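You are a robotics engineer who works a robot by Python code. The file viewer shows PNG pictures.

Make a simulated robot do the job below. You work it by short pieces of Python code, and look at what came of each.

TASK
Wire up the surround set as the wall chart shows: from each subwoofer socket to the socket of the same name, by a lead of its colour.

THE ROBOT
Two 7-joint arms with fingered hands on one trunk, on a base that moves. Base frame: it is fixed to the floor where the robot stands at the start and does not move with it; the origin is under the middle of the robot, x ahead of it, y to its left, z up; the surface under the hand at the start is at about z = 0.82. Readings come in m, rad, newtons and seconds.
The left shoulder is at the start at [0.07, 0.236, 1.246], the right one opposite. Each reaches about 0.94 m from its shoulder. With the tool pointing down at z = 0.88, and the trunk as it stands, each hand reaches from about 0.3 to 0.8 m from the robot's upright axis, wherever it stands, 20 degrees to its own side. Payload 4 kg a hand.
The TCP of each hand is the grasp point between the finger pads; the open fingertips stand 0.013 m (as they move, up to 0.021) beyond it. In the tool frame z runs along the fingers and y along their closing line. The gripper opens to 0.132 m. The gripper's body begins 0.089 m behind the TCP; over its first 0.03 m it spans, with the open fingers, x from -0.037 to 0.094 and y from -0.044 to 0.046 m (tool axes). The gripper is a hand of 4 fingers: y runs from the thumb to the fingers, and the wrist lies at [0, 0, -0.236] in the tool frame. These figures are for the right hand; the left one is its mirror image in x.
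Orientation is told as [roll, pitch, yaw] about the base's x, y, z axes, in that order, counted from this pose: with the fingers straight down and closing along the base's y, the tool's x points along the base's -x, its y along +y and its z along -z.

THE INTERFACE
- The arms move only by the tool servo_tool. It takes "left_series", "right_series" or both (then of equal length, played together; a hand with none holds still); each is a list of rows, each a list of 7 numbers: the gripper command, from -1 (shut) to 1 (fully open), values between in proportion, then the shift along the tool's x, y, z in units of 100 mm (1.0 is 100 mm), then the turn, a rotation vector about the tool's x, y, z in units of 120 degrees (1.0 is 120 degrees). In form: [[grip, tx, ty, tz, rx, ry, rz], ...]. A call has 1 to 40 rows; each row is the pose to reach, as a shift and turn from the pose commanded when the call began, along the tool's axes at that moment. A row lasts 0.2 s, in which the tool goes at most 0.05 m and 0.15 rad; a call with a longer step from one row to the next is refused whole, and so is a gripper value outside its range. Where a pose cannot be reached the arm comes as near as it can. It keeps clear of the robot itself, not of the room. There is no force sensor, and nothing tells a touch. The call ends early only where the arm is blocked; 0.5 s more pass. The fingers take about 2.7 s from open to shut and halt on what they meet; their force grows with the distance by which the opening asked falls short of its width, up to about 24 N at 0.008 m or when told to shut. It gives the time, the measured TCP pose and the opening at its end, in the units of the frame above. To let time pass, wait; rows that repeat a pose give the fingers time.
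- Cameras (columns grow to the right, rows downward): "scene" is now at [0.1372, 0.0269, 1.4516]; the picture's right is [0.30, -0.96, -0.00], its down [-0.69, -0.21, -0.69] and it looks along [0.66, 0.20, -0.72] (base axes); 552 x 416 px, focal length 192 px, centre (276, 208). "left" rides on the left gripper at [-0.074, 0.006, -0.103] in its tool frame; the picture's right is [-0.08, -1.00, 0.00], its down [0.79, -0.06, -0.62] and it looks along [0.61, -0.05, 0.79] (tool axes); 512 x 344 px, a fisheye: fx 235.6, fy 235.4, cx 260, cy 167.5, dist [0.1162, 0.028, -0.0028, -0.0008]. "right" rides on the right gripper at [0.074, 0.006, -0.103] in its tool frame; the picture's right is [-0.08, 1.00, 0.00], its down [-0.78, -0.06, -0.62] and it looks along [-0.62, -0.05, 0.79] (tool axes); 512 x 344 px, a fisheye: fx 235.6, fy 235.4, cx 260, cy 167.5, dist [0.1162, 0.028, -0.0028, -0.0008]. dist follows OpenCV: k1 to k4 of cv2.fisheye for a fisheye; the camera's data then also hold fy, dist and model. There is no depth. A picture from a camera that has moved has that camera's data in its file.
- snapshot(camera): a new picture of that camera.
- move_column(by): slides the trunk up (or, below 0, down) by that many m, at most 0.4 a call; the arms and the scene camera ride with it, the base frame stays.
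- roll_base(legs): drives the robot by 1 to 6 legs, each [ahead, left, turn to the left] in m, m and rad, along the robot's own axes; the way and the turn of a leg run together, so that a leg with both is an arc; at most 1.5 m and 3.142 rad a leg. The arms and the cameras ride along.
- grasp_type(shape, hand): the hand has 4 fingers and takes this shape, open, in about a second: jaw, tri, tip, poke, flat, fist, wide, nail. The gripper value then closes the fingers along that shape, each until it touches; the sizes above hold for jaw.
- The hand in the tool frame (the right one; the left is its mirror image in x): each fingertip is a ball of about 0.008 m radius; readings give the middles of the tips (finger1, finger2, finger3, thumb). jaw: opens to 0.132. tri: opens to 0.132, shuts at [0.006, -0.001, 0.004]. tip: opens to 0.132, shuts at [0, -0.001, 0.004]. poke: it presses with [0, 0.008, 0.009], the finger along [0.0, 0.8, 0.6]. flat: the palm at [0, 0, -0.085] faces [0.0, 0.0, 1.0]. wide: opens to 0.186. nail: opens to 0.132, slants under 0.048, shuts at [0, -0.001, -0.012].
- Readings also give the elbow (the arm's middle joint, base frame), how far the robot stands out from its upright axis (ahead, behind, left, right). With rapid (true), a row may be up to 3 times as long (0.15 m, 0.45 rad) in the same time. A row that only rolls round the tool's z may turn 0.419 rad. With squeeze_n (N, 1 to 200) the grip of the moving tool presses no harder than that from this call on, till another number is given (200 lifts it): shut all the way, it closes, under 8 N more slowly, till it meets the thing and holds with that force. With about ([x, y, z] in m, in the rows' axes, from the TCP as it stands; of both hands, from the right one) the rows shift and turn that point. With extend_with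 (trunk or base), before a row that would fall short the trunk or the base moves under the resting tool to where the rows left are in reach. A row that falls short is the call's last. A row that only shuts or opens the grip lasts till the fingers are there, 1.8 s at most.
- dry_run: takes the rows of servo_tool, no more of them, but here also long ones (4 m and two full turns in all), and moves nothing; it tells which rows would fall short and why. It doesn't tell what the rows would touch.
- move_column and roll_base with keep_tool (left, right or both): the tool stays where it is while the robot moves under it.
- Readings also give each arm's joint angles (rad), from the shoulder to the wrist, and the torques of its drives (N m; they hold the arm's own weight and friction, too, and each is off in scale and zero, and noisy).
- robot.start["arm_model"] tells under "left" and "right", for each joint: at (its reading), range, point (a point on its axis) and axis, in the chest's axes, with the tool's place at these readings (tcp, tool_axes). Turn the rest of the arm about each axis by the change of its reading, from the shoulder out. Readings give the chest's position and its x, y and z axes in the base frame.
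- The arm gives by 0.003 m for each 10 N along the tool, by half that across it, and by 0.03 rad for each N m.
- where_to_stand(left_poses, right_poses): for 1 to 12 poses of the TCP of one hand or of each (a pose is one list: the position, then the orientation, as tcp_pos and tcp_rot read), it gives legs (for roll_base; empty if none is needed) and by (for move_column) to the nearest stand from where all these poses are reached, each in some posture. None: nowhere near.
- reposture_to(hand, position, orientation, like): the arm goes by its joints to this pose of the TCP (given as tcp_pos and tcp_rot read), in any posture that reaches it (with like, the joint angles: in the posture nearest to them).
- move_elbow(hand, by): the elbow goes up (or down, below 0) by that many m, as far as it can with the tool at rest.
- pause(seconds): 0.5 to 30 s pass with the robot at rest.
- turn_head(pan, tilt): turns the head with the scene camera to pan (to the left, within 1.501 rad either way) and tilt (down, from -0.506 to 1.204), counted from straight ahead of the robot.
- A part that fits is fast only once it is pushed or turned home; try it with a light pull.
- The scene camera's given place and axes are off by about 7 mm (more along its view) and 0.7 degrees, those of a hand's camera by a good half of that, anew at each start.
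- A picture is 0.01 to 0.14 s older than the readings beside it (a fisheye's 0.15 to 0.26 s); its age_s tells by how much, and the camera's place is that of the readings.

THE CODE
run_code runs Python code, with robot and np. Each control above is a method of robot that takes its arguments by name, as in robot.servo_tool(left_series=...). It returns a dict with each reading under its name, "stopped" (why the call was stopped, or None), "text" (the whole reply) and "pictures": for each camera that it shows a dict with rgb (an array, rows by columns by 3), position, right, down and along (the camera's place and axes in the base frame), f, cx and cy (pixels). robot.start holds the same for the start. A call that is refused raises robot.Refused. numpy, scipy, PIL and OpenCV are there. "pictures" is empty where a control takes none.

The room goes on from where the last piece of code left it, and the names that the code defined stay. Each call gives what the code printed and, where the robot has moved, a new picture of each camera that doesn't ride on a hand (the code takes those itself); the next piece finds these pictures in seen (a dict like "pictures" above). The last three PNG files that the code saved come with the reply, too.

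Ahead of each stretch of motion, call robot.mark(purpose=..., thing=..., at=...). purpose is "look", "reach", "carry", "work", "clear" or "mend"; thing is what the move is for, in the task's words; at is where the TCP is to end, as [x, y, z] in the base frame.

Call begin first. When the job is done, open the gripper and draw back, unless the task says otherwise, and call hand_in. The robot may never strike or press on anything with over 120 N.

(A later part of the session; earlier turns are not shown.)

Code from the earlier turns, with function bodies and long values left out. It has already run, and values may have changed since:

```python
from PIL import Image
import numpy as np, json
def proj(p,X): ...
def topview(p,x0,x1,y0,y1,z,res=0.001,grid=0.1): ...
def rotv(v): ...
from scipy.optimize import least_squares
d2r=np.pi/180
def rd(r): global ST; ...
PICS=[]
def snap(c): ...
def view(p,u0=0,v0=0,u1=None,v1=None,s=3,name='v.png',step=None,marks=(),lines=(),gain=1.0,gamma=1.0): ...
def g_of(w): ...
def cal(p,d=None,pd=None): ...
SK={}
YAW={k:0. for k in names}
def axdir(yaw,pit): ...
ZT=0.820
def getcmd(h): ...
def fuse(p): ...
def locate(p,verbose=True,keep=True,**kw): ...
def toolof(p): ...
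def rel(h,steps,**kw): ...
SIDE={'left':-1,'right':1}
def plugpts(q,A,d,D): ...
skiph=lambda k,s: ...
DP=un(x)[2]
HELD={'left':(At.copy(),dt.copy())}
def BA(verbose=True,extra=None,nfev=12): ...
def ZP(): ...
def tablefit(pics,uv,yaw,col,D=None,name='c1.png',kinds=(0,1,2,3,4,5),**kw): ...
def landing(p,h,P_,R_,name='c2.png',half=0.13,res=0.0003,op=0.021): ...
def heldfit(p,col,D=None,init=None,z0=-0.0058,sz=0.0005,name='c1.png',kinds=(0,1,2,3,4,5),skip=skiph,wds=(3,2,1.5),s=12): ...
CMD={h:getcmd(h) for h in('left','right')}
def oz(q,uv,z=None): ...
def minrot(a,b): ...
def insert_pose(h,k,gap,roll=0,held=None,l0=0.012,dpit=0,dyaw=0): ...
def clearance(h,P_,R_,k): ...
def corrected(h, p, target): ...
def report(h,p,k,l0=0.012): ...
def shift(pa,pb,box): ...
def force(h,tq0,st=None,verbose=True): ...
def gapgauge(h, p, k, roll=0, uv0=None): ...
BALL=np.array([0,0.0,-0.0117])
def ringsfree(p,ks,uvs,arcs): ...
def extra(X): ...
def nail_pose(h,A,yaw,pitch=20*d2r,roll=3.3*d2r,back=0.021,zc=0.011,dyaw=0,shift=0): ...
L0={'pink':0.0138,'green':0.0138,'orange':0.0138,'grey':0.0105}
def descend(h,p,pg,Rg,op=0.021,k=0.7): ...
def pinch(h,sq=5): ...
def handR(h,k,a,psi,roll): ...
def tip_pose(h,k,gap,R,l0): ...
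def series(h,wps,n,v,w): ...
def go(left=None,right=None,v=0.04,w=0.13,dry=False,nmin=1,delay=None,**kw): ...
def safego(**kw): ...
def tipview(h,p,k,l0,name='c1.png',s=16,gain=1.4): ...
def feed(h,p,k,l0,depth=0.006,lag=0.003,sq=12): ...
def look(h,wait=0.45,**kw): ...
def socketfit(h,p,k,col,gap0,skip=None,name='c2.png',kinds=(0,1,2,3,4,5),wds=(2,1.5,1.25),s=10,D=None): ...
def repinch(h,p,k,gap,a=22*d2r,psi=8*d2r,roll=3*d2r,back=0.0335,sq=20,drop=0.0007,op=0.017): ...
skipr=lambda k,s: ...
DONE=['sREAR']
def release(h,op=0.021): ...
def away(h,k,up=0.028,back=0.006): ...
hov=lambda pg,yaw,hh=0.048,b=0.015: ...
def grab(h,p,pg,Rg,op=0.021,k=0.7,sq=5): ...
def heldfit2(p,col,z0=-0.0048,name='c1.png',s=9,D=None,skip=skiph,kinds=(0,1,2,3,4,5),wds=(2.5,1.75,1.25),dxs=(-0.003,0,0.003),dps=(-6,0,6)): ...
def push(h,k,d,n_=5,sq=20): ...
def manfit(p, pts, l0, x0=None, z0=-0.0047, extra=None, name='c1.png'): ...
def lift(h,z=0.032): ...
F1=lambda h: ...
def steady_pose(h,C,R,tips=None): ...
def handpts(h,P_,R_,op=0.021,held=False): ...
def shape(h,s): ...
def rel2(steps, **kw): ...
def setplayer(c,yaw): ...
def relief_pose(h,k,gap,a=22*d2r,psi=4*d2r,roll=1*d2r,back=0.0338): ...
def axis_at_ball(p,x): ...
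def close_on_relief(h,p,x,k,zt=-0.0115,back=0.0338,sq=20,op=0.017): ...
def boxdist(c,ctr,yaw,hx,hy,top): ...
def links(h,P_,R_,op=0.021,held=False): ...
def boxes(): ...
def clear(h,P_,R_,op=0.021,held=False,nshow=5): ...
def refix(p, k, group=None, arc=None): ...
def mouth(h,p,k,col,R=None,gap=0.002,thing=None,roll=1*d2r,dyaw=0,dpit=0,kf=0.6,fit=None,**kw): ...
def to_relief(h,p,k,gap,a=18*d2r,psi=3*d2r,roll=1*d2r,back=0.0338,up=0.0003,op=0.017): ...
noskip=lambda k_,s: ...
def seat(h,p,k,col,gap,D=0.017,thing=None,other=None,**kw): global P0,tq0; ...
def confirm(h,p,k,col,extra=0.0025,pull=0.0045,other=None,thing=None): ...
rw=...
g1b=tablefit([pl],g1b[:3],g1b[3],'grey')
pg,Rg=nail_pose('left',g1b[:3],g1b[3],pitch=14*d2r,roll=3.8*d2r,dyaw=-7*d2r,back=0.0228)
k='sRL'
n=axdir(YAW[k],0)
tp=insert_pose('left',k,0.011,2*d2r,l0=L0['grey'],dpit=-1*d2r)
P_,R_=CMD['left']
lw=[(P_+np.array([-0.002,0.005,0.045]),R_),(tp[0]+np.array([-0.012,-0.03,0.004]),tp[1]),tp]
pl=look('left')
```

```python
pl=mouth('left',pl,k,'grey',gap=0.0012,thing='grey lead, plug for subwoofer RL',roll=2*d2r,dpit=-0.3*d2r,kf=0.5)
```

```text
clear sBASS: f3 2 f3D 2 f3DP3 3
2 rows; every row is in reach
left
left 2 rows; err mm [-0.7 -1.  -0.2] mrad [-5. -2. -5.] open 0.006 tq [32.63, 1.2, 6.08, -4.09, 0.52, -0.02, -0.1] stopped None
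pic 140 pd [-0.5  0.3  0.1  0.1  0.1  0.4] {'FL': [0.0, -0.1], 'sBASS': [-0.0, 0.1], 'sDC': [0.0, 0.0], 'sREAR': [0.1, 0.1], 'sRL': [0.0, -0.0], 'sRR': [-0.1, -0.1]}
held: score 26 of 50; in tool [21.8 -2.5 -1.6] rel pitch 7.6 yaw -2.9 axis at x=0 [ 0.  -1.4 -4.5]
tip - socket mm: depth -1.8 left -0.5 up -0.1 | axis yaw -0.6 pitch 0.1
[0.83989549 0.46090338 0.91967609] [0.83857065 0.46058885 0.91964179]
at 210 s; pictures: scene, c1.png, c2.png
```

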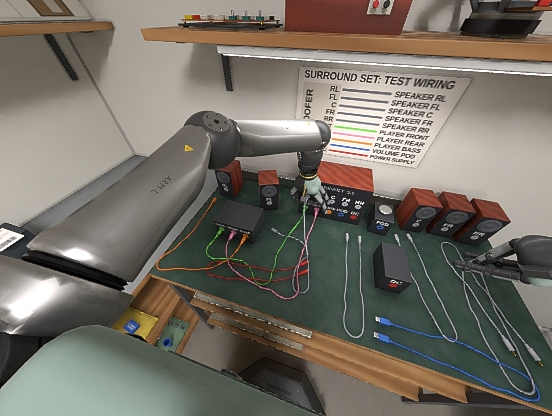

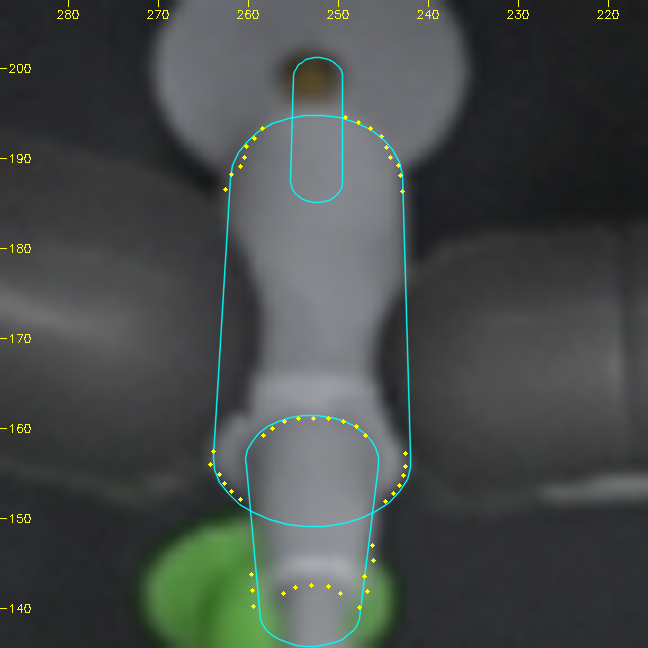

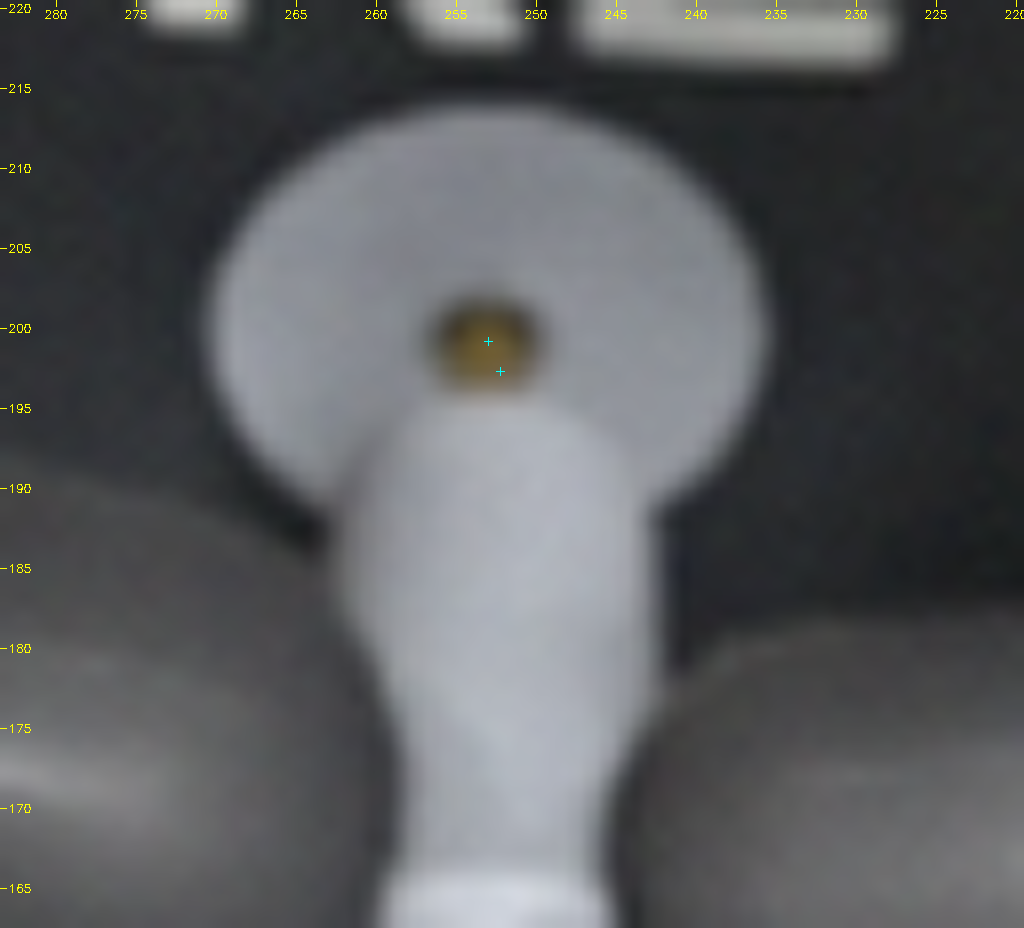

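```python
np.set_printoptions(linewidth=200)
for p,vs in ((PICS[139],range(212,191,-1)),(pl,range(205,191,-1)),(PICS[89],range(191,178,-1)),(PICS[88],range(198,184,-1))):
    Y=p['rgb'].astype(float)@np.array([0.299,0.587,0.114]); print('pic',p['id'],'hole',proj(cal(p),SK[k])[0].round(1))
    for v in vs: print(v,Y[v,259:246:-1].round(0).astype(int),p['rgb'][v,253])
```

```text
pic 139 hole [253.8 206.3]
212 [95 95 95 92 93 92 91 88 88 86 84 83 80] [88 91 95]
211 [97 95 96 96 95 93 92 91 89 87 86 84 82] [90 93 96]
210 [97 98 98 95 91 90 88 89 90 88 87 84 84] [86 88 91]
209 [99 98 92 82 73 66 68 73 82 86 89 85 85] [66 68 70]
208 [100  95  80  60  42  35  36  49  67  83  89  87  86] [35 36 37]
207 [103  92  64  36  18  13  11  22  50  77  89  90  89] [10 11 12]
206 [103  93  60  29  12   8   3  13  44  74  90  92  90] [2 3 3]
205 [105  97  75  45  22  11  12  28  57  82  93  94  91] [10 12 13]
204 [105 101  91  73  52  40  44  61  78  93  95  92  92] [42 45 45]
203 [105 104 103  97  88  81  82  88  94  97  94  93  93] [80 83 85]
202 [106 106 106 104 103 100  99  99  99  97  97  94  94] [ 96 100 104]
201 [106 107 105 106 106 104 105 101 100 100  97  95  96] [102 106 109]
200 [104 105 104 105 103 102 101  98  98  98  99  98  97] [ 99 101 102]
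199 [103 103 104 101  95  88  82  86  96  99 100  98  98] [84 82 78]
198 [101 104 103  92  78  65  60  68  87 100 101 100  99] [66 60 48]
197 [102 103 101  83  59  50  49  56  75  94 101 100 100] [57 48 33]
196 [102 104 101  85  63  60  64  69  77  94 101 101  98] [69 63 52]
195 [100 102 105  99  94  97 101 103  99 104 105  98  85] [103 101  97]
194 [ 81 101 113 116 122 126 128 130 126 123 117 101  75] [128 128 131]
193 [ 89 107 117 124 129 134 135 137 133 130 126 117 100] [132 135 140]
192 [ 99 110 118 121 127 132 134 134 133 131 129 127 121] [131 134 140]
pic 140 hole [253.  199.2]
205 [73 72 73 73 74 75 76 76 78 78 78 79 80] [74 76 81]
204 [73 72 72 73 74 73 73 76 79 80 79 79 79] [71 73 78]
203 [74 74 73 74 73 71 70 73 80 82 83 81 82] [68 70 73]
202 [77 75 72 68 60 55 56 60 69 77 82 83 81] [56 56 56]
201 [78 75 68 55 40 36 38 38 43 61 77 83 82] [41 38 30]
200 [78 73 60 42 28 34 38 34 32 50 70 81 83] [45 38 20]
199 [76 71 58 42 35 41 47 44 38 49 69 81 85] [57 46 22]
198 [76 73 63 52 44 45 49 49 47 58 73 82 84] [59 48 24]
197 [76 76 73 61 52 52 54 55 58 70 81 86 85] [62 53 36]
196 [76 77 78 74 70 72 74 75 76 85 87 87 85] [78 74 67]
195 [ 75  76  84  88  92  95  97 100  99 100  96  91  87] [98 97 98]
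194 [ 73  81  88  93  99 102 104 107 107 106 104 101  96] [102 104 108]
193 [ 74  83  90  96 101 103 105 106 107 107 108 106 101] [102 105 110]
192 [ 75  83  90  95  99 103 105 106 108 109 108 106 104] [102 105 109]
pic 89 hole [252.9 185.3]
191 [64 64 63 62 62 62 63 63 63 63 62 61 64] [61 63 67]
190 [63 65 64 63 62 62 60 61 62 61 61 63 62] [58 60 64]
189 [65 66 66 63 60 59 55 57 60 62 63 62 63] [54 55 57]
188 [65 66 63 59 52 44 41 42 47 52 57 61 62] [41 42 40]
187 [65 64 60 46 33 24 23 21 25 39 52 58 61] [26 23 16]
186 [63 61 50 37 25 24 28 26 18 26 45 57 61] [34 28 13]
185 [64 59 49 36 28 29 35 32 24 24 42 56 64] [42 35 14]
184 [65 63 53 40 31 29 35 33 29 36 49 60 65] [43 35 15]
183 [64 65 58 49 39 36 39 37 39 49 56 61 63] [45 39 25]
182 [66 69 69 64 60 58 57 54 57 62 63 62 63] [60 57 51]
181 [70 77 79 80 81 79 78 76 76 72 69 65 62] [78 78 79]
180 [79 82 85 86 86 84 84 82 83 80 73 69 63] [81 84 88]
179 [81 84 86 87 86 85 83 82 83 80 75 72 67] [80 83 88]
pic 88 hole [252.4 192.4]
198 [72 73 72 72 72 71 70 69 70 71 68 68 68] [68 70 74]
197 [70 70 70 70 69 70 68 69 72 72 71 71 71] [66 68 71]
196 [71 70 68 69 68 66 64 64 69 72 74 73 73] [63 64 66]
195 [69 68 67 63 56 50 47 48 54 62 68 71 72] [48 47 46]
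194 [70 70 65 53 37 27 27 30 31 45 61 70 74] [31 27 19]
193 [70 67 61 43 25 25 35 37 33 32 51 68 74] [42 34 18]
192 [69 65 60 41 29 35 44 49 42 34 50 68 75] [54 43 19]
191 [70 68 61 47 37 38 44 50 46 45 58 71 77] [54 44 17]
190 [69 67 64 55 46 42 45 50 50 56 68 76 79] [54 45 22]
189 [68 66 67 64 59 57 57 60 56 66 76 79 79] [63 57 44]
188 [70 71 73 77 81 83 83 82 75 80 84 81 80] [85 83 80]
187 [ 73  80  86  90  95 100 101 102 100  99  95  89  82] [100 101 104]
186 [ 76  83  89  95  99 102 105 106 107 106 104  99  92] [103 105 111]
185 [ 78  85  90  96  98 102 104 106 107 107 106 101  98] [101 104 111]
at 210 s; pictures: none, as the robot has not moved
```

```python
tq0=ST['left_joint torques']; P0=toolof(pl)[0]; p0=pl
robot.mark(purpose='work',thing='grey lead, plug into subwoofer RL',at=[float(a) for a in CMD['left'][0]+n*0.009])
rel('left',[(-1,n*0.002+np.array([0,0.0002,0])),(-1,n*0.0042+np.array([0,0.0002,0]))],squeeze_n=9); force('left',tq0)
def pinpx(p,k,rows=7):
    c=proj(cal(p),SK[k])[0]; Y=p['rgb'].astype(float)@np.array([0.299,0.587,0.114]); u=int(round(c[0])); print('hole',c.round(1),'cols from',u+6)
    for v in range(int(c[1])+4,int(c[1])+4-rows-3,-1): print(v,Y[v,u+6:u-7:-1].round(0).astype(int))
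pl=look('left',keep=False); print('travel',((toolof(pl)[0]-P0)*1000).round(1),'plug px shift',shift(p0,pl,(245,140,261,168)))
x=heldfit2(pl,'grey'); report('left',pl,k,L0['grey']); tipview('left',pl,k,L0['grey'],name='c2.png'); pinpx(pl,k)
```

```text
left 2 rows; err mm [-1.2 -0.1  0.1] mrad [-2. -0. -1.] open 0.004 tq [34.14, 1.05, 5.83, -4.86, 0.71, -0.24, -0.15] stopped None
force on world N [1.  0.2 1.4] res [ 0.29 -0.47 -0.43 -0.19  0.    0.02 -0.05]
pic 141 pd [-0.7  0.1  0.5 -1.5 -0.   0.8] {'FL': [0.0, -0.2], 'sBASS': [-0.0, 0.1], 'sDC': [-0.0, -0.1], 'sREAR': [0.0, 0.1], 'sRL': [0.1, -0.0], 'sRR': [-0.1, 0.0]}
travel [3.8 0.4 0.2] plug px shift (array([ 0.01, -1.39]), 0.941)
held: score 25 of 44; in tool [20.8 -1.8 -1.1] rel pitch 9.6 yaw -1.8 axis at x=0 [ 0.  -1.1 -4.6]
tip - socket mm: depth 1.0 left -1.0 up -1.0 | axis yaw -1.6 pitch -1.9
hole [252.3 195.5] cols from 258
199 [84 86 84 81 78 74 72 73 76 79 79 79 79]
198 [88 87 82 72 62 54 53 53 63 74 80 80 81]
197 [86 84 73 54 40 35 35 35 44 61 75 81 83]
196 [85 79 60 39 33 36 36 32 32 50 70 80 82]
195 [84 78 58 43 46 50 51 47 41 51 68 77 82]
194 [83 81 72 69 75 78 81 78 73 73 79 82 84]
193 [78 81 84 88 93 95 96 97 96 93 91 88 87]
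192 [ 77  83  89  92  97 100 100 101 103 102 100  96  91]
191 [ 77  84  89  94  96  99 100 102 103 102 103 100  97]
190 [ 78  85  89  94  98  99 101 102 104 104 103 101  98]
at 211 s; pictures: scene, c1.png, c2.png
```

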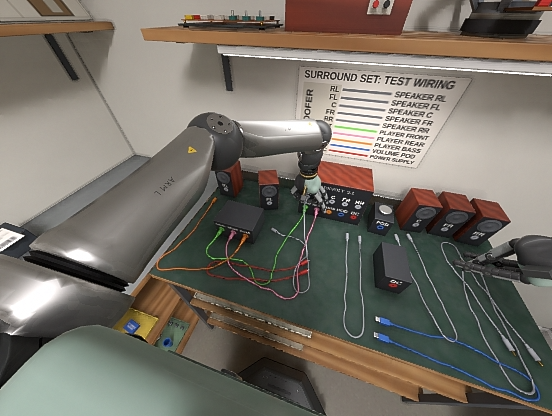

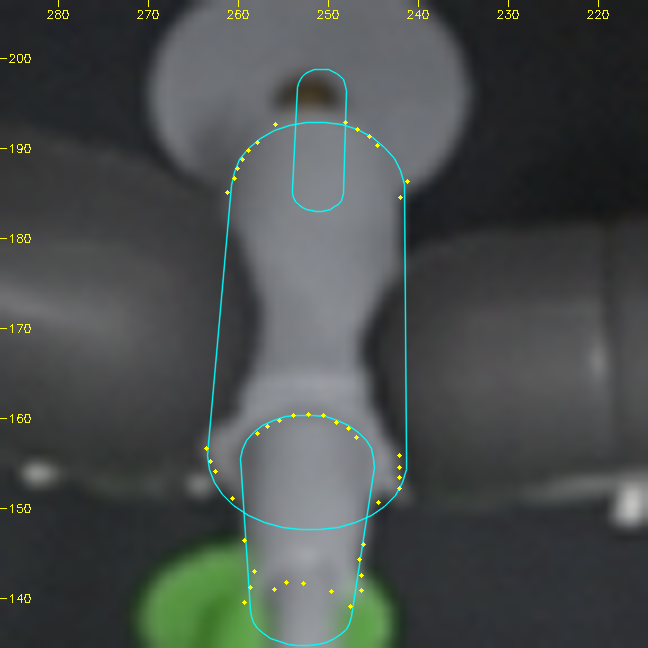

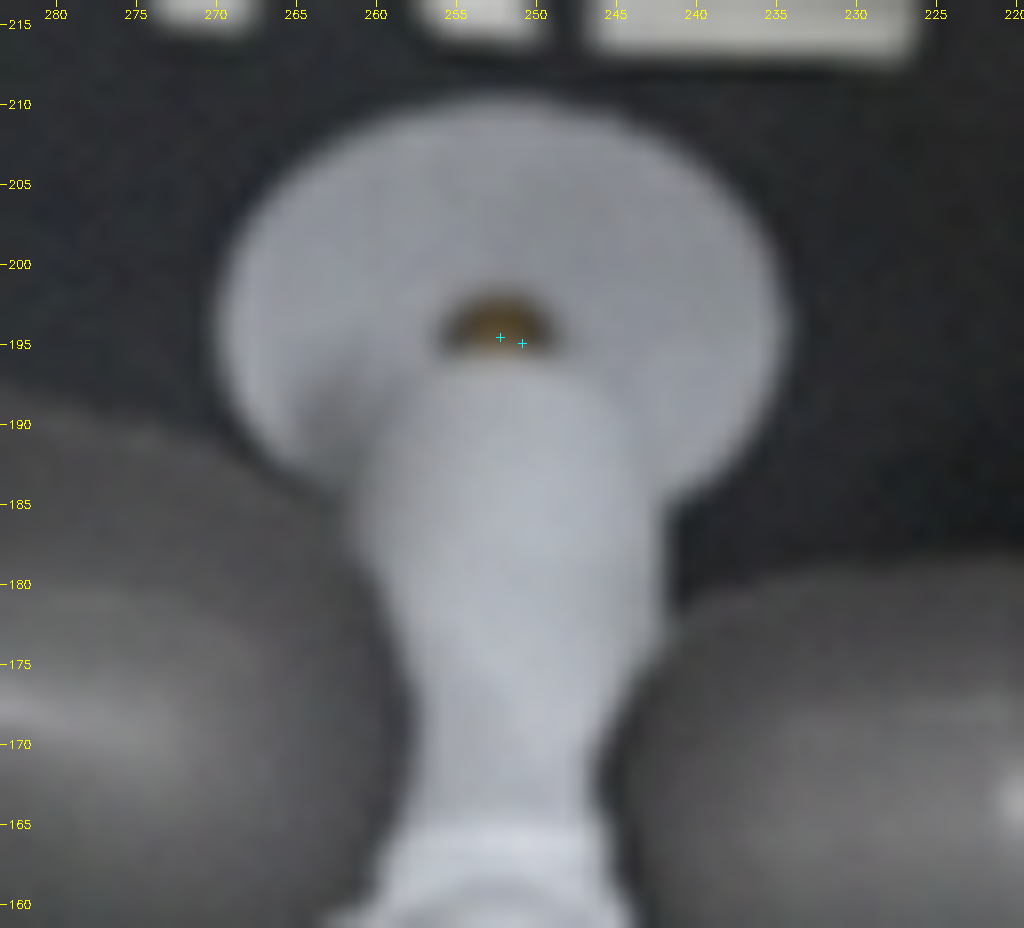

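```python
def depthfit(p,k,rim,relv,l0,uc=None):
    q=cal(p); n=axdir(YAW[k],0); Xs=SK[k]; P_,R_=toolof(p); dt=HELD[p['cam']][1]; d0=R_@dt; yaw=np.arctan2(d0[1],d0[0])
    def model(x):
        d=axdir(yaw,x[1]); A=Xs+np.array([0,0,x[2]])-d*(l0-x[0]); v=q['position']-(A-d*0.013); vp=v-(v@d)*d; a=vp/np.linalg.norm(vp)
        at=R_.T@(A-P_); dd=R_.T@d
        return proj(q,[A+a*DP['R'],A-d*DP['L']+a*DP['r1']])[:,1],(at-dd*at[0]/dd[0])[2],at
    s=least_squares(lambda x:np.r_[(model(x)[0]-[rim,relv])/0.3,x[2]/0.0003,(model(x)[1]+0.0046)/0.0004],[0,0,0],x_scale=[1e-3,0.03,1e-3])
    sd=np.sqrt(np.diag(np.linalg.inv(s.jac.T@s.jac)))
    print('pic',p['id'],'depth %.1f +- %.1f pitch %.1f dz %.1f res'%(s.x[0]*1000,sd[0]*1000,s.x[1]/d2r,s.x[2]*1000),s.fun.round(1),'in tool',(model(s.x)[2]*1000).round(1)); return s.x
depthfit(PICS[88],k,188.2,152.5,0.0102); depthfit(PICS[89],k,181.6,141.2,0.0102); depthfit(PICS[140],k,195.75,161.2,0.0102); depthfit(pl,k,194.3,160.4,0.0102)
print(ST['left_fingertips'])
```

```text
pic 88 depth -1.8 +- 0.4 pitch 3.2 dz 0.2 res [-0.8  0.6  0.8  0.7] in tool [15.8 -2.5 -2.1]
pic 89 depth -0.1 +- 0.4 pitch 6.6 dz 0.6 res [-1.6  1.2  1.9  1.8] in tool [ 9.9 -2.5 -3.1]
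pic 140 depth -1.4 +- 0.4 pitch 1.4 dz 0.3 res [-1.2  0.9  1.1  0.9] in tool [22.2 -3.3 -1.8]
pic 141 depth 1.4 +- 0.4 pitch 0.3 dz 0.1 res [-0.3  0.2  0.3  0.3] in tool [21.2 -2.7 -1.8]
[[-0.0231, 0.0788, 0.0039], [-0.0011, 0.0097, -0.0102], [0.0233, 0.0789, 0.0028], [0.0002, -0.0132, -0.0136]]
at 211 s; pictures: none, as the robot has not moved
```

```python
def feed2(h,k,d=0.0055,dpsi=2.5*d2r,sq=12,m=3):
    n=axdir(YAW[k],0); c0,Rc=CMD[h]; st=[]
    for j in range(1,m+1):
        f=j/m; rv=np.array([0,0,SIDE[h]*dpsi*f**1.5]); st.append((-1,n*d*f+Rc@BALL-rotv(rv)@Rc@BALL,rv))
    return rel(h,st,squeeze_n=sq)
P0=toolof(pl)[0]; p0=pl
feed2('left',k); force('left',tq0)
pl=look('left',keep=False); print('travel',((toolof(pl)[0]-P0)*1000).round(1),'plug px shift',shift(p0,pl,(245,140,261,168)))
x=heldfit2(pl,'grey'); report('left',pl,k,L0['grey']); tipview('left',pl,k,L0['grey'],name='c2.png'); pinpx(pl,k); clear('left',*toolof(pl),0.0055,True)
```

```text
left 3 rows; err mm [-2.5 -0.5  0.1] mrad [-3.  8.  3.] open 0.0039 tq [36.04, 0.87, 5.88, -6.18, 1.93, -0.72, -0.13] stopped None
force on world N [ 5.3 -1.5  1.8] res [ 0.54 -0.42 -1.02 -0.43  0.03  0.08 -0.03]
pic 142 pd [-0.7  0.1  0.3 -0.5  0.1  0.8] {'FL': [0.0, -0.2], 'sBASS': [0.0, 0.1], 'sDC': [0.0, 0.0], 'sREAR': [0.0, 0.1], 'sRL': [0.0, 0.0], 'sRR': [-0.1, -0.0]}
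travel [ 3.8  0.9 -0.5] plug px shift (array([ 0.28, -1.31]), 0.964)
held: score 23 of 42; in tool [20.3 -1.8 -2. ] rel pitch 7.6 yaw -1.8 axis at x=0 [ 0.  -1.2 -4.7]
tip - socket mm: depth 4.2 left -1.2 up -0.6 | axis yaw -3.8 pitch -0.4
hole [252.4 192.6] cols from 258
196 [75 72 69 68 67 65 66 69 74 76 76 75 77]
195 [76 73 69 63 56 53 54 60 67 73 75 77 78]
194 [77 76 75 77 77 79 79 82 82 79 78 79 80]
193 [75 79 84 87 91 94 93 96 95 91 91 87 82]
192 [74 80 85 90 94 95 97 99 99 99 97 94 91]
191 [ 74  80  85  90  94  95  96  98 100 103 100  99  95]
190 [ 76  80  86  90  94  96  97  99 102 101 102 101  99]
189 [ 78  84  88  90  95  98  99 101 102 104 104 102 101]
188 [ 78  84  89  94  95  97 101 103 105 105 105 103 102]
187 [ 79  86  91  96  98 100 102 104 105 106 106 104 101]
clear sBASS: f3 4 f3D 4 f3DP3 5
at 213 s; pictures: scene, c1.png, c2.png
```

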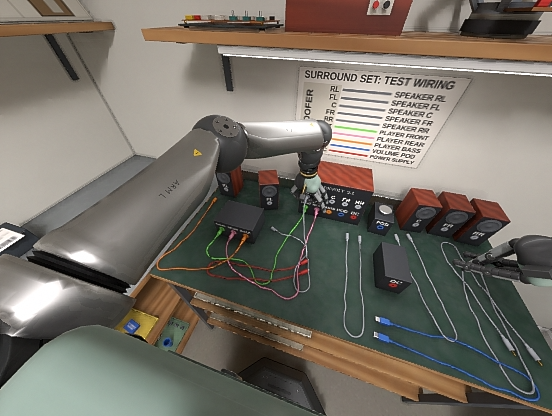

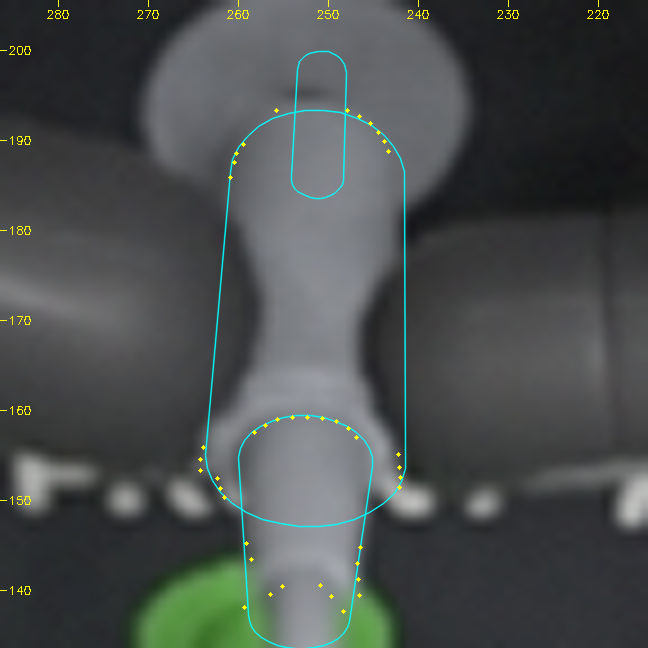

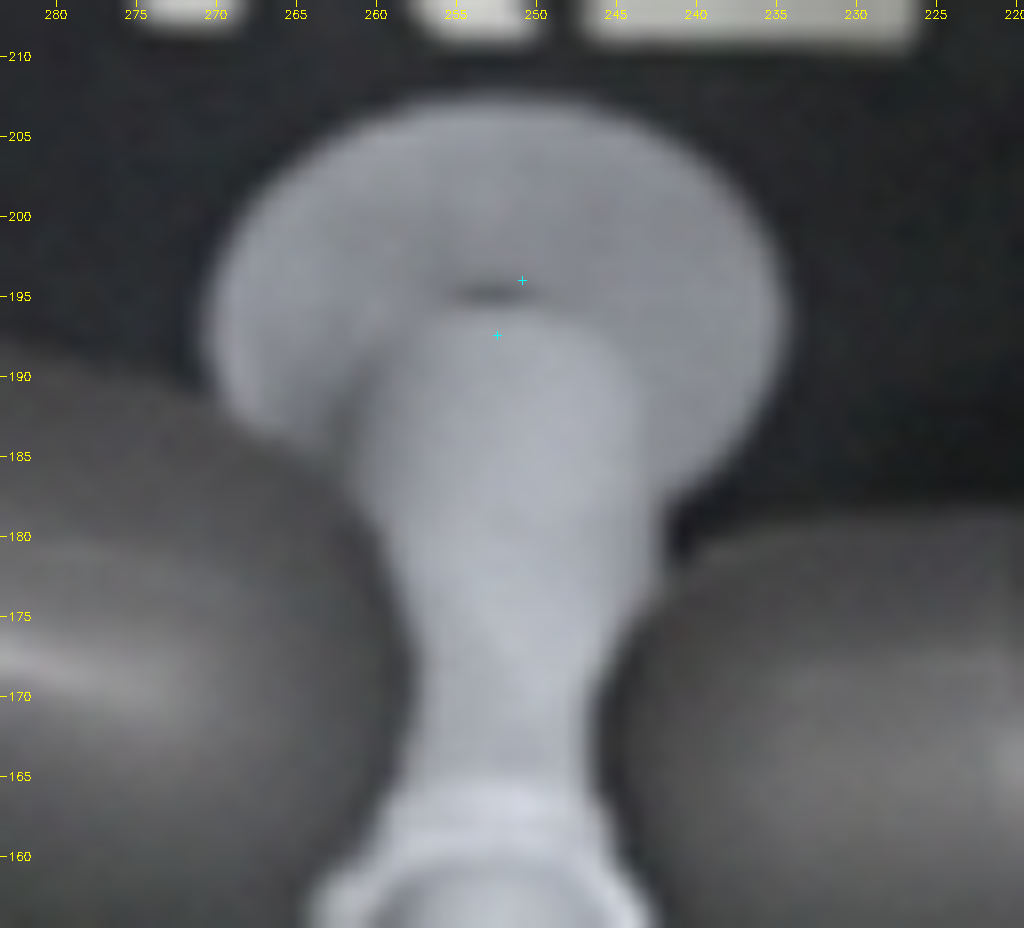

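```python
pl=seat('left',pl,k,'grey',0.0058,D=0.017,thing='grey lead, press plug home in subwoofer RL',a=14*d2r,psi=6*d2r,roll=2*d2r)
clear('left',*toolof(pl),0.0055,True)
```

```text
left 4 rows; err mm [ 1.1 -0.9 -0.6] mrad [2. 6. 1.] open 0.0147 tq [32.57, 0.95, 7.58, -2.52, 0.54, -0.15, -0.08] stopped None
pic 143 pd [-1.2  1.1  0.9  1.8  0.1  0.3] {'FL': [0.2, 0.0], 'sBASS': [0.0, 0.0], 'sDC': [-0.0, -0.0], 'sFL': [-0.0, 0.1], 'sREAR': [0.0, 0.0], 'sRL': [-0.0, 0.1], 'sRR': [-0.0, -0.1]}
fit A [0.8653 0.4625 0.9239] yaw -0.3 pit 4.3 {} n 78 med 0.19 out 2 sd [0.49 0.07 0.24] [0.1 0.3]
  score 54 gap 6.8 mm; in tool [31.9 -2.5 -3.2]
axis at ball plane [ 0.   0.6 -8.7] ball behind shoulder 32.9
axis at ball plane [ 0.   0.6 -8.7] ball behind shoulder 32.9
shift [-0.  -1.3 -3.4]
left 2 rows; err mm [0.6 0.6 0.2] mrad [2. 6. 1.] open 0.001 tq [32.37, 0.48, 7.51, -3.19, 0.69, -0.08, -0.12] stopped None
pic 144 pd [-1.4 -0.1  0.7 -0.5  0.1  0.4] {'FL': [0.1, -0.1], 'sBASS': [0.0, 0.1], 'sFL': [-0.1, -0.0], 'sRL': [-0.0, 0.1], 'sRR': [-0.1, -0.0]}
fit A [0.866  0.4625 0.924 ] yaw -0.1 pit 2.8 {} n 48 med 0.14 out 0 sd [0.66 0.07 0.3 ] [0.2 0.4]
  score 37 gap 6.1 mm; in tool [34.1 -4.1 -6.5]
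axis at ball plane [  0.   -0.6 -13.3] ball behind shoulder 34.7
left 6 rows; err mm [-8.7 -1.5 -0.5] open 0.0017 stopped None
force on world N [18.3 -1.5  2.3] res [ 0.24  0.04 -0.77 -1.77  0.04  0.18 -0.03]
pic 145 pd [-0.3  0.3 -0.3 -0.1  0.2  0.1] {'FL': [-0.0, -0.1], 'sBASS': [0.0, 0.0], 'sDC': [-0.0, -0.0], 'sREAR': [0.1, 0.1], 'sRL': [0.1, 0.0], 'sRR': [-0.0, -0.0]}
fit A [0.8723 0.462  0.924 ] yaw 1.2 pit 1.4 {} n 48 med 0.22 out 1 sd [0.68 0.08 0.31] [0.3 0.4]
  score 30 gap -0.3 mm; in tool [32.4 -4.6 -7.7]
axis at ball plane [  0.   -0.4 -15.1] ball behind shoulder 32.8
travel [ 8.3 -1.2 -0.9] ball from face 32.4
clear sBASS: f3 10 f3D 12 f3DP3 14
at 218 s; pictures: scene, v.png, c1.png, c2.png
```

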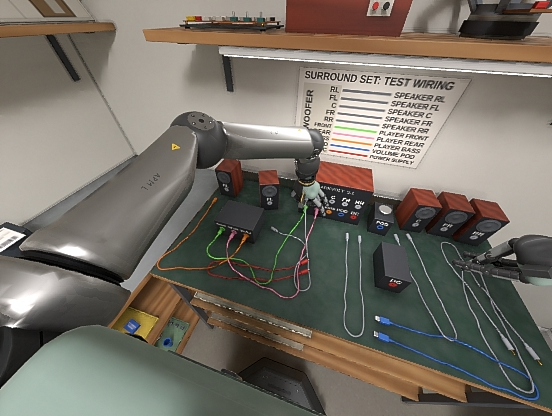

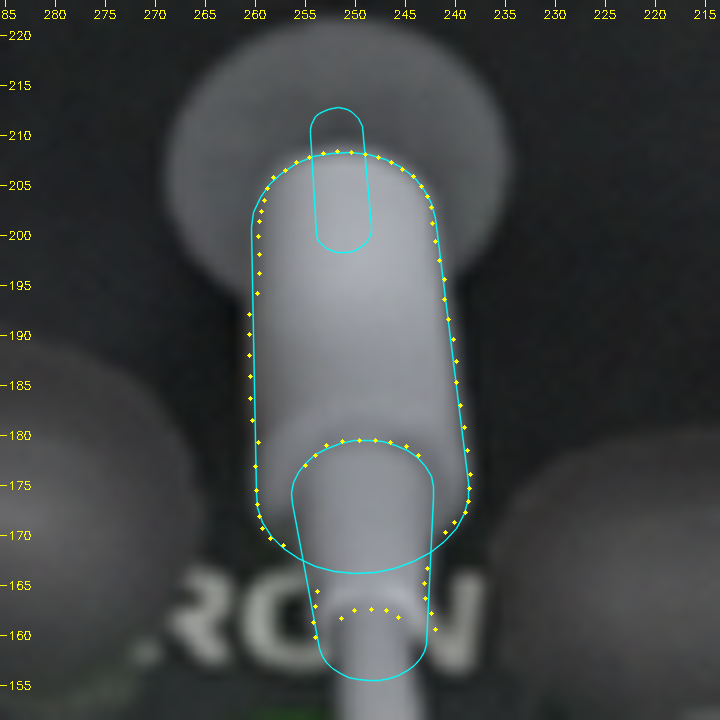

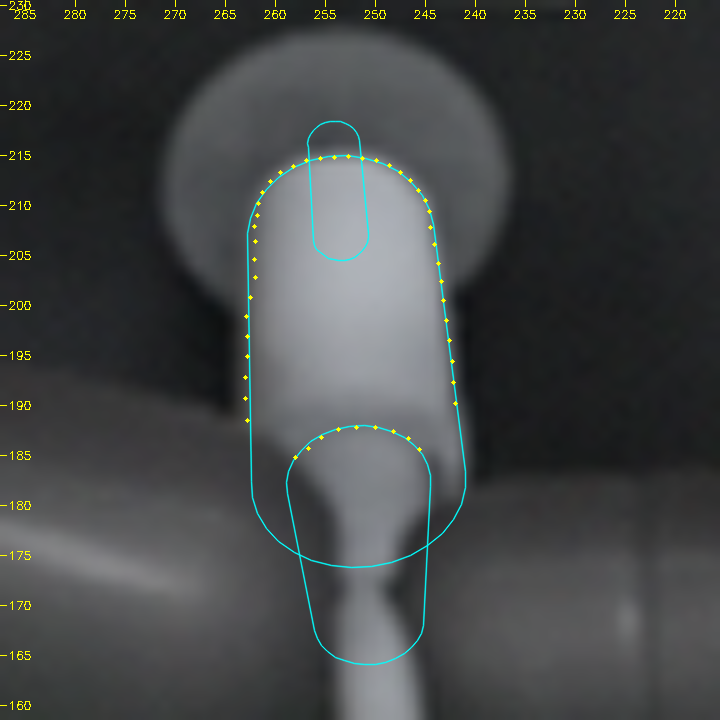

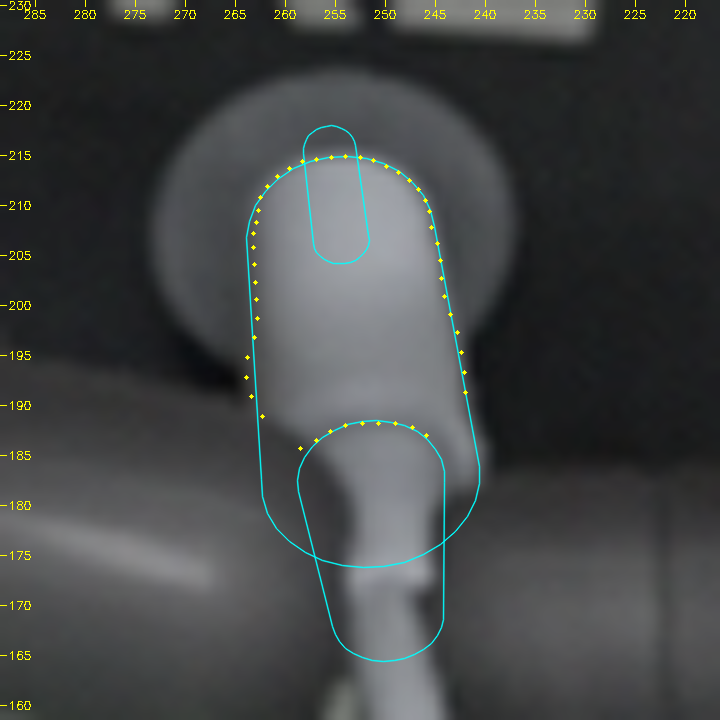

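```python
pl=confirm('left',pl,k,'grey',extra=0,thing='grey lead, light pull on the plug in subwoofer RL')
ps=locate(snap('scene'),keep=False)
im=topview(cal(ps),0.43,0.95,0.15,0.93,ZT+0.003,0.0007,0.05); Image.fromarray(np.clip(255*(im/255.)**0.75,0,255).astype(np.uint8)).save('v.png')
```

```text
left 3 rows; err mm [ 4.9 -0.3 -0.1] open 0.001 stopped None
force on world N [-8.6 -0.1 -0.3] res [ 0.12  0.65  0.33  1.81 -0.   -0.13 -0.03]
pic 146 pd [-0.3 -0.3  0.  -0.6 -0.1  0.2] {'FL': [0.0, -0.1], 'sBASS': [-0.0, 0.1], 'sDC': [-0.0, 0.0], 'sREAR': [0.1, 0.1], 'sRL': [-0.1, -0.1], 'sRR': [-0.0, -0.1]}
fit A [0.8732 0.4622 0.9239] yaw 2.0 pit 1.7 {} n 48 med 0.14 out 0 sd [0.66 0.08 0.3 ] [0.2 0.4]
  score 32 gap -1.1 mm; in tool [35.1 -4.7 -5.2]
axis at ball plane [  0.    0.2 -13.1] ball behind shoulder 36.0
pic 147 no rings
at 218 s; pictures: scene, c2.png, v.png
```

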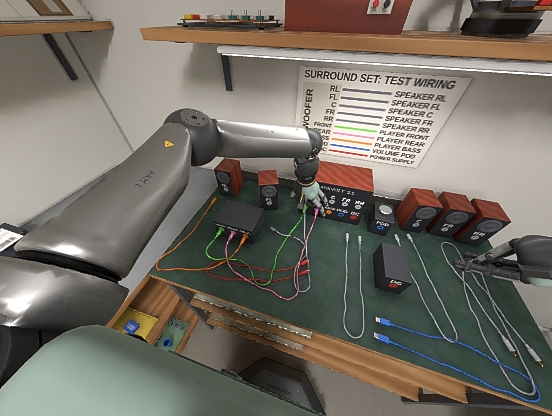

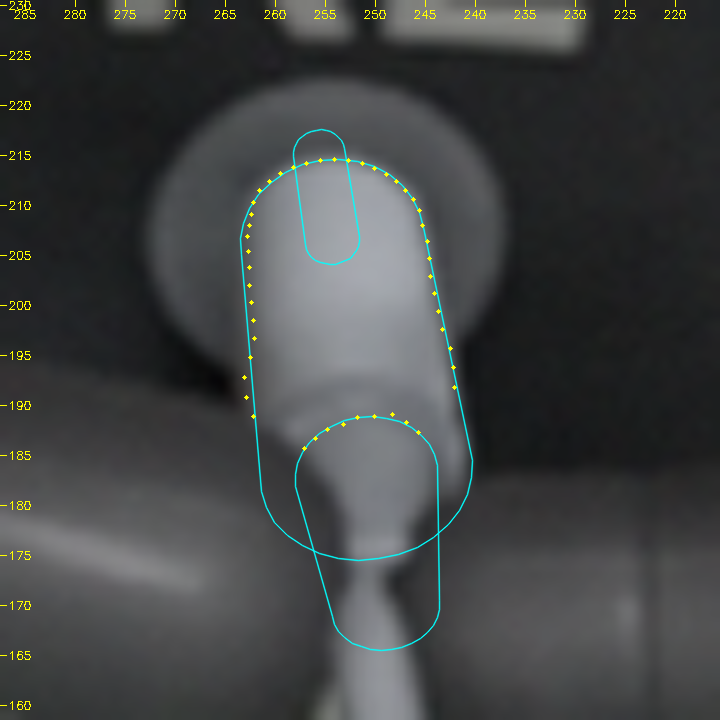

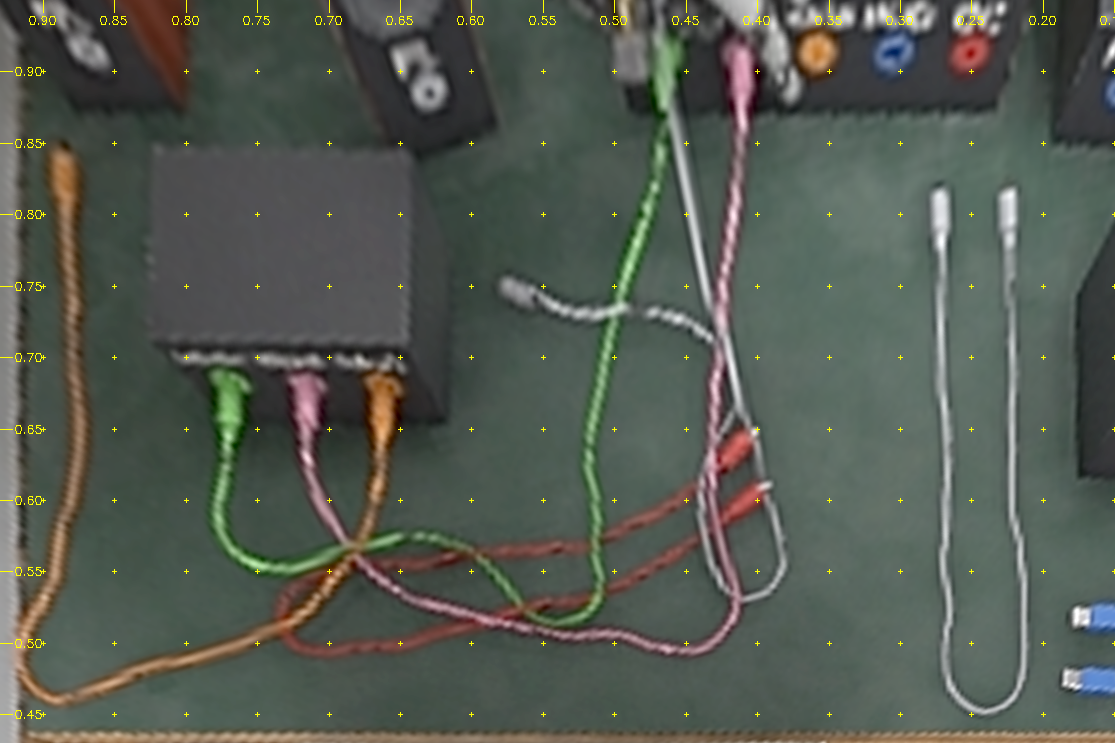

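```python
DONE.append('sRL')
robot.mark(purpose='clear',thing='grey lead, plug in subwoofer RL',at=[float(a) for a in away('left',k)[0]])
rel('left',[(g_of(0.020),n*0.003)]); aw=away('left',k,up=0.028,back=0.01)
or1=np.array([0.838,0.881,ZT+0.006,1*d2r,0])
pg,Rg=nail_pose('left',or1[:3],or1[3],pitch=17*d2r,dyaw=-3*d2r,back=0.0225); ph=hov(pg,or1[3],0.05,0.0)+np.array([0,0.006,0])
clear('left',ph,Rg); clear('left',pg,Rg)
robot.mark(purpose='reach',thing='orange lead, plug for subwoofer BASS',at=[float(a) for a in pg])
safego(left=[aw,(np.array([0.775,0.54,0.975]),aw[1]),(np.array([0.775,0.80,0.96]),Rg),(ph+np.array([-0.005,0.004,0.045]),Rg),(ph,Rg)])
pl=look('left',keep=False); view(pl,s=2,name='v.png',gamma=0.8)
or1=tablefit([pl],or1[:3],or1[3],'orange')
pg,Rg=nail_pose('left',or1[:3],or1[3],pitch=17*d2r,dyaw=-4*d2r,back=0.0225); landing(pl,'left',pg,Rg); clear('left',pg,Rg)
```

```text
left 1 rows; err mm [-1.6 -1.2  0.8] mrad [-4.  2.  1.] open 0.0084 tq [32.56, 1.24, 7.09, -3.01, 0.65, -0.16, -0.09] stopped None
clear pREAR: f1 9 f1D 19 f1DP3 29
clear pREAR: f1 5 f1D 14 f1DP3 23
16 rows; every row is in reach
left
left 16 rows; err mm [ 1.4 -0.7 -0.3] mrad [ 4.  0. -3.] open 0.0204 tq [27.64, -0.89, 7.38, -2.08, 0.69, -0.02, -0.12] stopped None
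pic 148 no rings
fit A [0.8395 0.883  0.8258] yaw 1.1 pit 0.2 {} n 79 med 0.18 out 4 sd [0.32 0.06 0.27] [0.1 0.4]
bottoms mm: th 0.6  thD 7.5  thP 30.2  f2 2.8  f2D 11.3  f2P 36.8  f1 1.8  f1D 12.3  f3 15.3  f3D 25.8  f3P 50.3  f3K 84.7  cam 56.3  
clear pREAR: f1 6 f1D 16 f1DP3 25
at 224 s; pictures: scene, v.png, c1.png, c2.png
```

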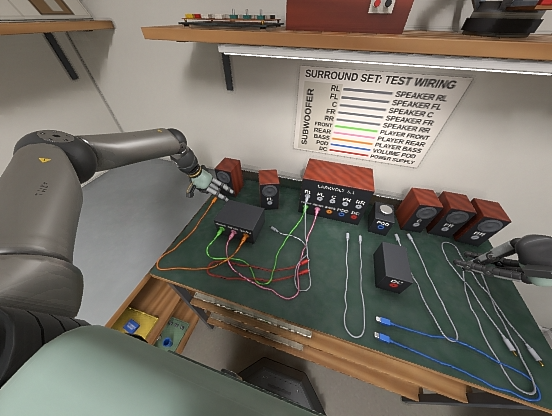

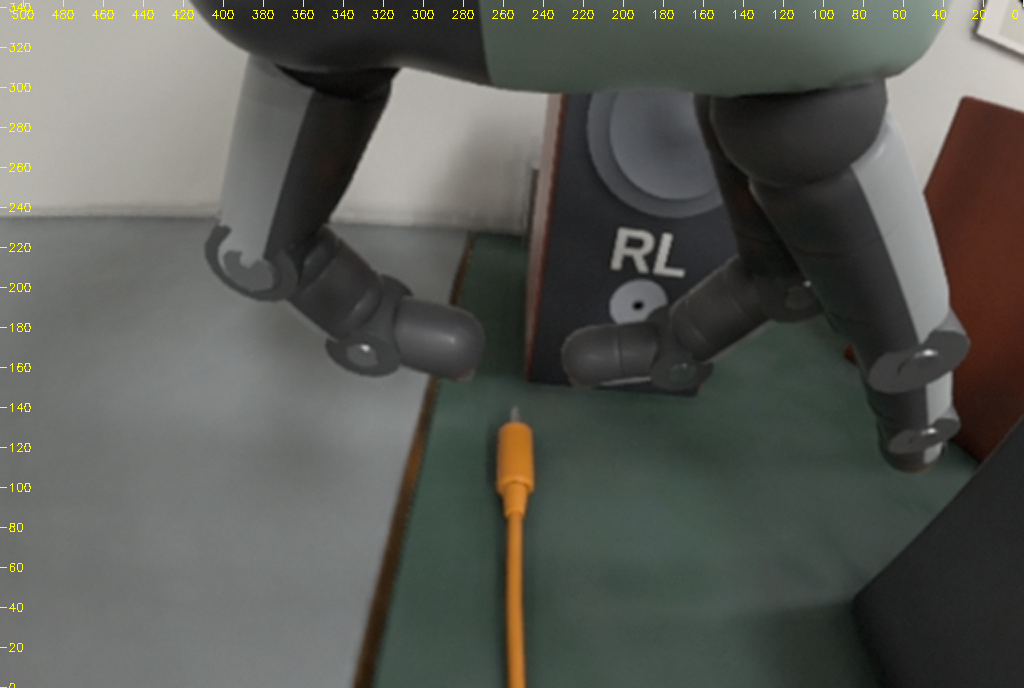

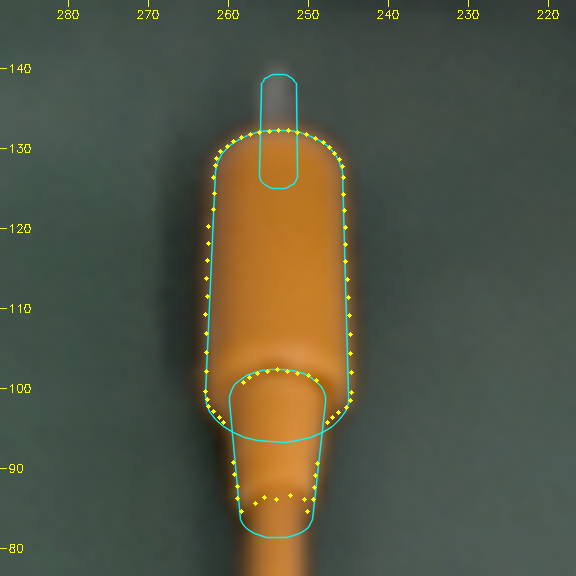

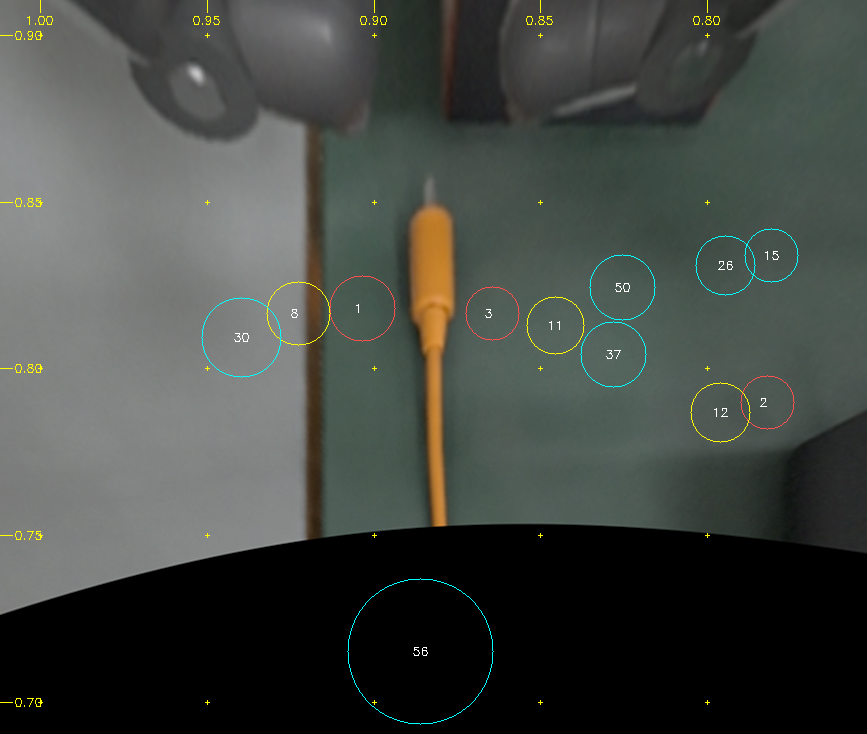

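```python
def pick(h,p,pg,Rg,col,thing,op=0.021,relp=14,rely=-2,sh=0.0205,z=0.032):
    robot.mark(purpose='reach',thing=thing,at=[float(a) for a in pg])
    r=grab(h,p,pg,Rg,op=op)
    if not 0.003<r[h+'_opening']<0.009: print('odd opening'); p=look(h,keep=False); view(p,s=2,name='v.png',gamma=0.8); return p,False
    robot.mark(purpose='carry',thing=thing,at=[float(a) for a in pg+np.array([0,0,z])])
    lift(h,z); sx=-SIDE[h]
    HELD[h]=(np.array([sx*sh,-0.0025,-0.0047+sh*np.tan(relp*d2r)]),np.array([sx*np.cos(relp*d2r),rely*d2r,np.sin(relp*d2r)]))
    p=look(h,keep=False); heldfit2(p,col,name='c2.png')
    return p,0.003<ST[h+'_opening']<0.009 and 0.015<abs(HELD[h][0][0])<0.025
th='orange lead, plug for subwoofer BASS'
pl,ok=pick('left',pl,pg,Rg,'orange',th)
k='sBASS'; n=axdir(YAW[k],0)
if ok:
    tp=insert_pose('left',k,0.014,1*d2r,l0=L0['orange'],dpit=-3*d2r,dyaw=-2*d2r); P_,R_=CMD['left']
    lw=[(P_+np.array([-0.01,0.008,0.06]),R_),(np.array([0.66,0.85,0.99]),R_),(np.array([0.59,0.70,1.0]),tp[1]),(np.array([0.66,0.45,0.99]),tp[1]),(tp[0]+np.array([-0.035,-0.002,0.045]),tp[1]),tp]
    robot.mark(purpose='carry',thing=th,at=[float(a) for a in tp[0]])
    safego(left=lw,v=0.04)
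    pl=look('left'); x=heldfit2(pl,'orange',dps=(-10,-5,0,5)); report('left',pl,k,L0['orange']); view(pl,s=2,name='v.png',gamma=0.8)
```

```text
left grab: err [-0.6 -1.   0.3] open 0.0062 stopped None [[-0.023, 0.0974, -0.0068], [-0.0003, 0.0098, -0.0115], [0.0227, 0.089, -0.001], [0.0001, -0.0156, -0.0129]]
left 3 rows; err mm [ 0.8 -0.5 -1.2] mrad [ 2.  4. -6.] open 0.0056 tq [28.49, -0.08, 7.15, -2.42, 0.65, -0.01, -0.09] stopped None
pic 149 pd [-0.  -0.1  0.  -0.  -0.  -0. ] {'RL': [-0.0, 0.0]}
held: score 37 of 52; in tool [20.8 -2.9  0.2] rel pitch 13.0 yaw -2.6 axis at x=0 [ 0.  -2.  -4.6]
25 rows; every row is in reach
left
left 25 rows; err mm [-1.   2.6  1.3] mrad [-6.  1. -1.] open 0.0049 tq [32.65, 1.11, 4.87, -5.07, 0.43, -0.07, -0.12] stopped None
pic 150 pd [-0.  -0.8 -0.3  0.3  0.1 -0.2] {'POD': [0.1, -0.0], 'sBASS': [-0.1, -0.0], 'sPOD': [-0.2, -0.0], 'sRL': [0.1, 0.0]}
held: score 33 of 53; in tool [21.2 -2.5 -0.7] rel pitch 9.9 yaw -1.4 axis at x=0 [ 0.  -2.  -4.4]
tip - socket mm: depth -14.1 left 1.0 up 3.2 | axis yaw -3.4 pitch 0.1
at 234 s; pictures: scene, c2.png, c1.png, v.png
```

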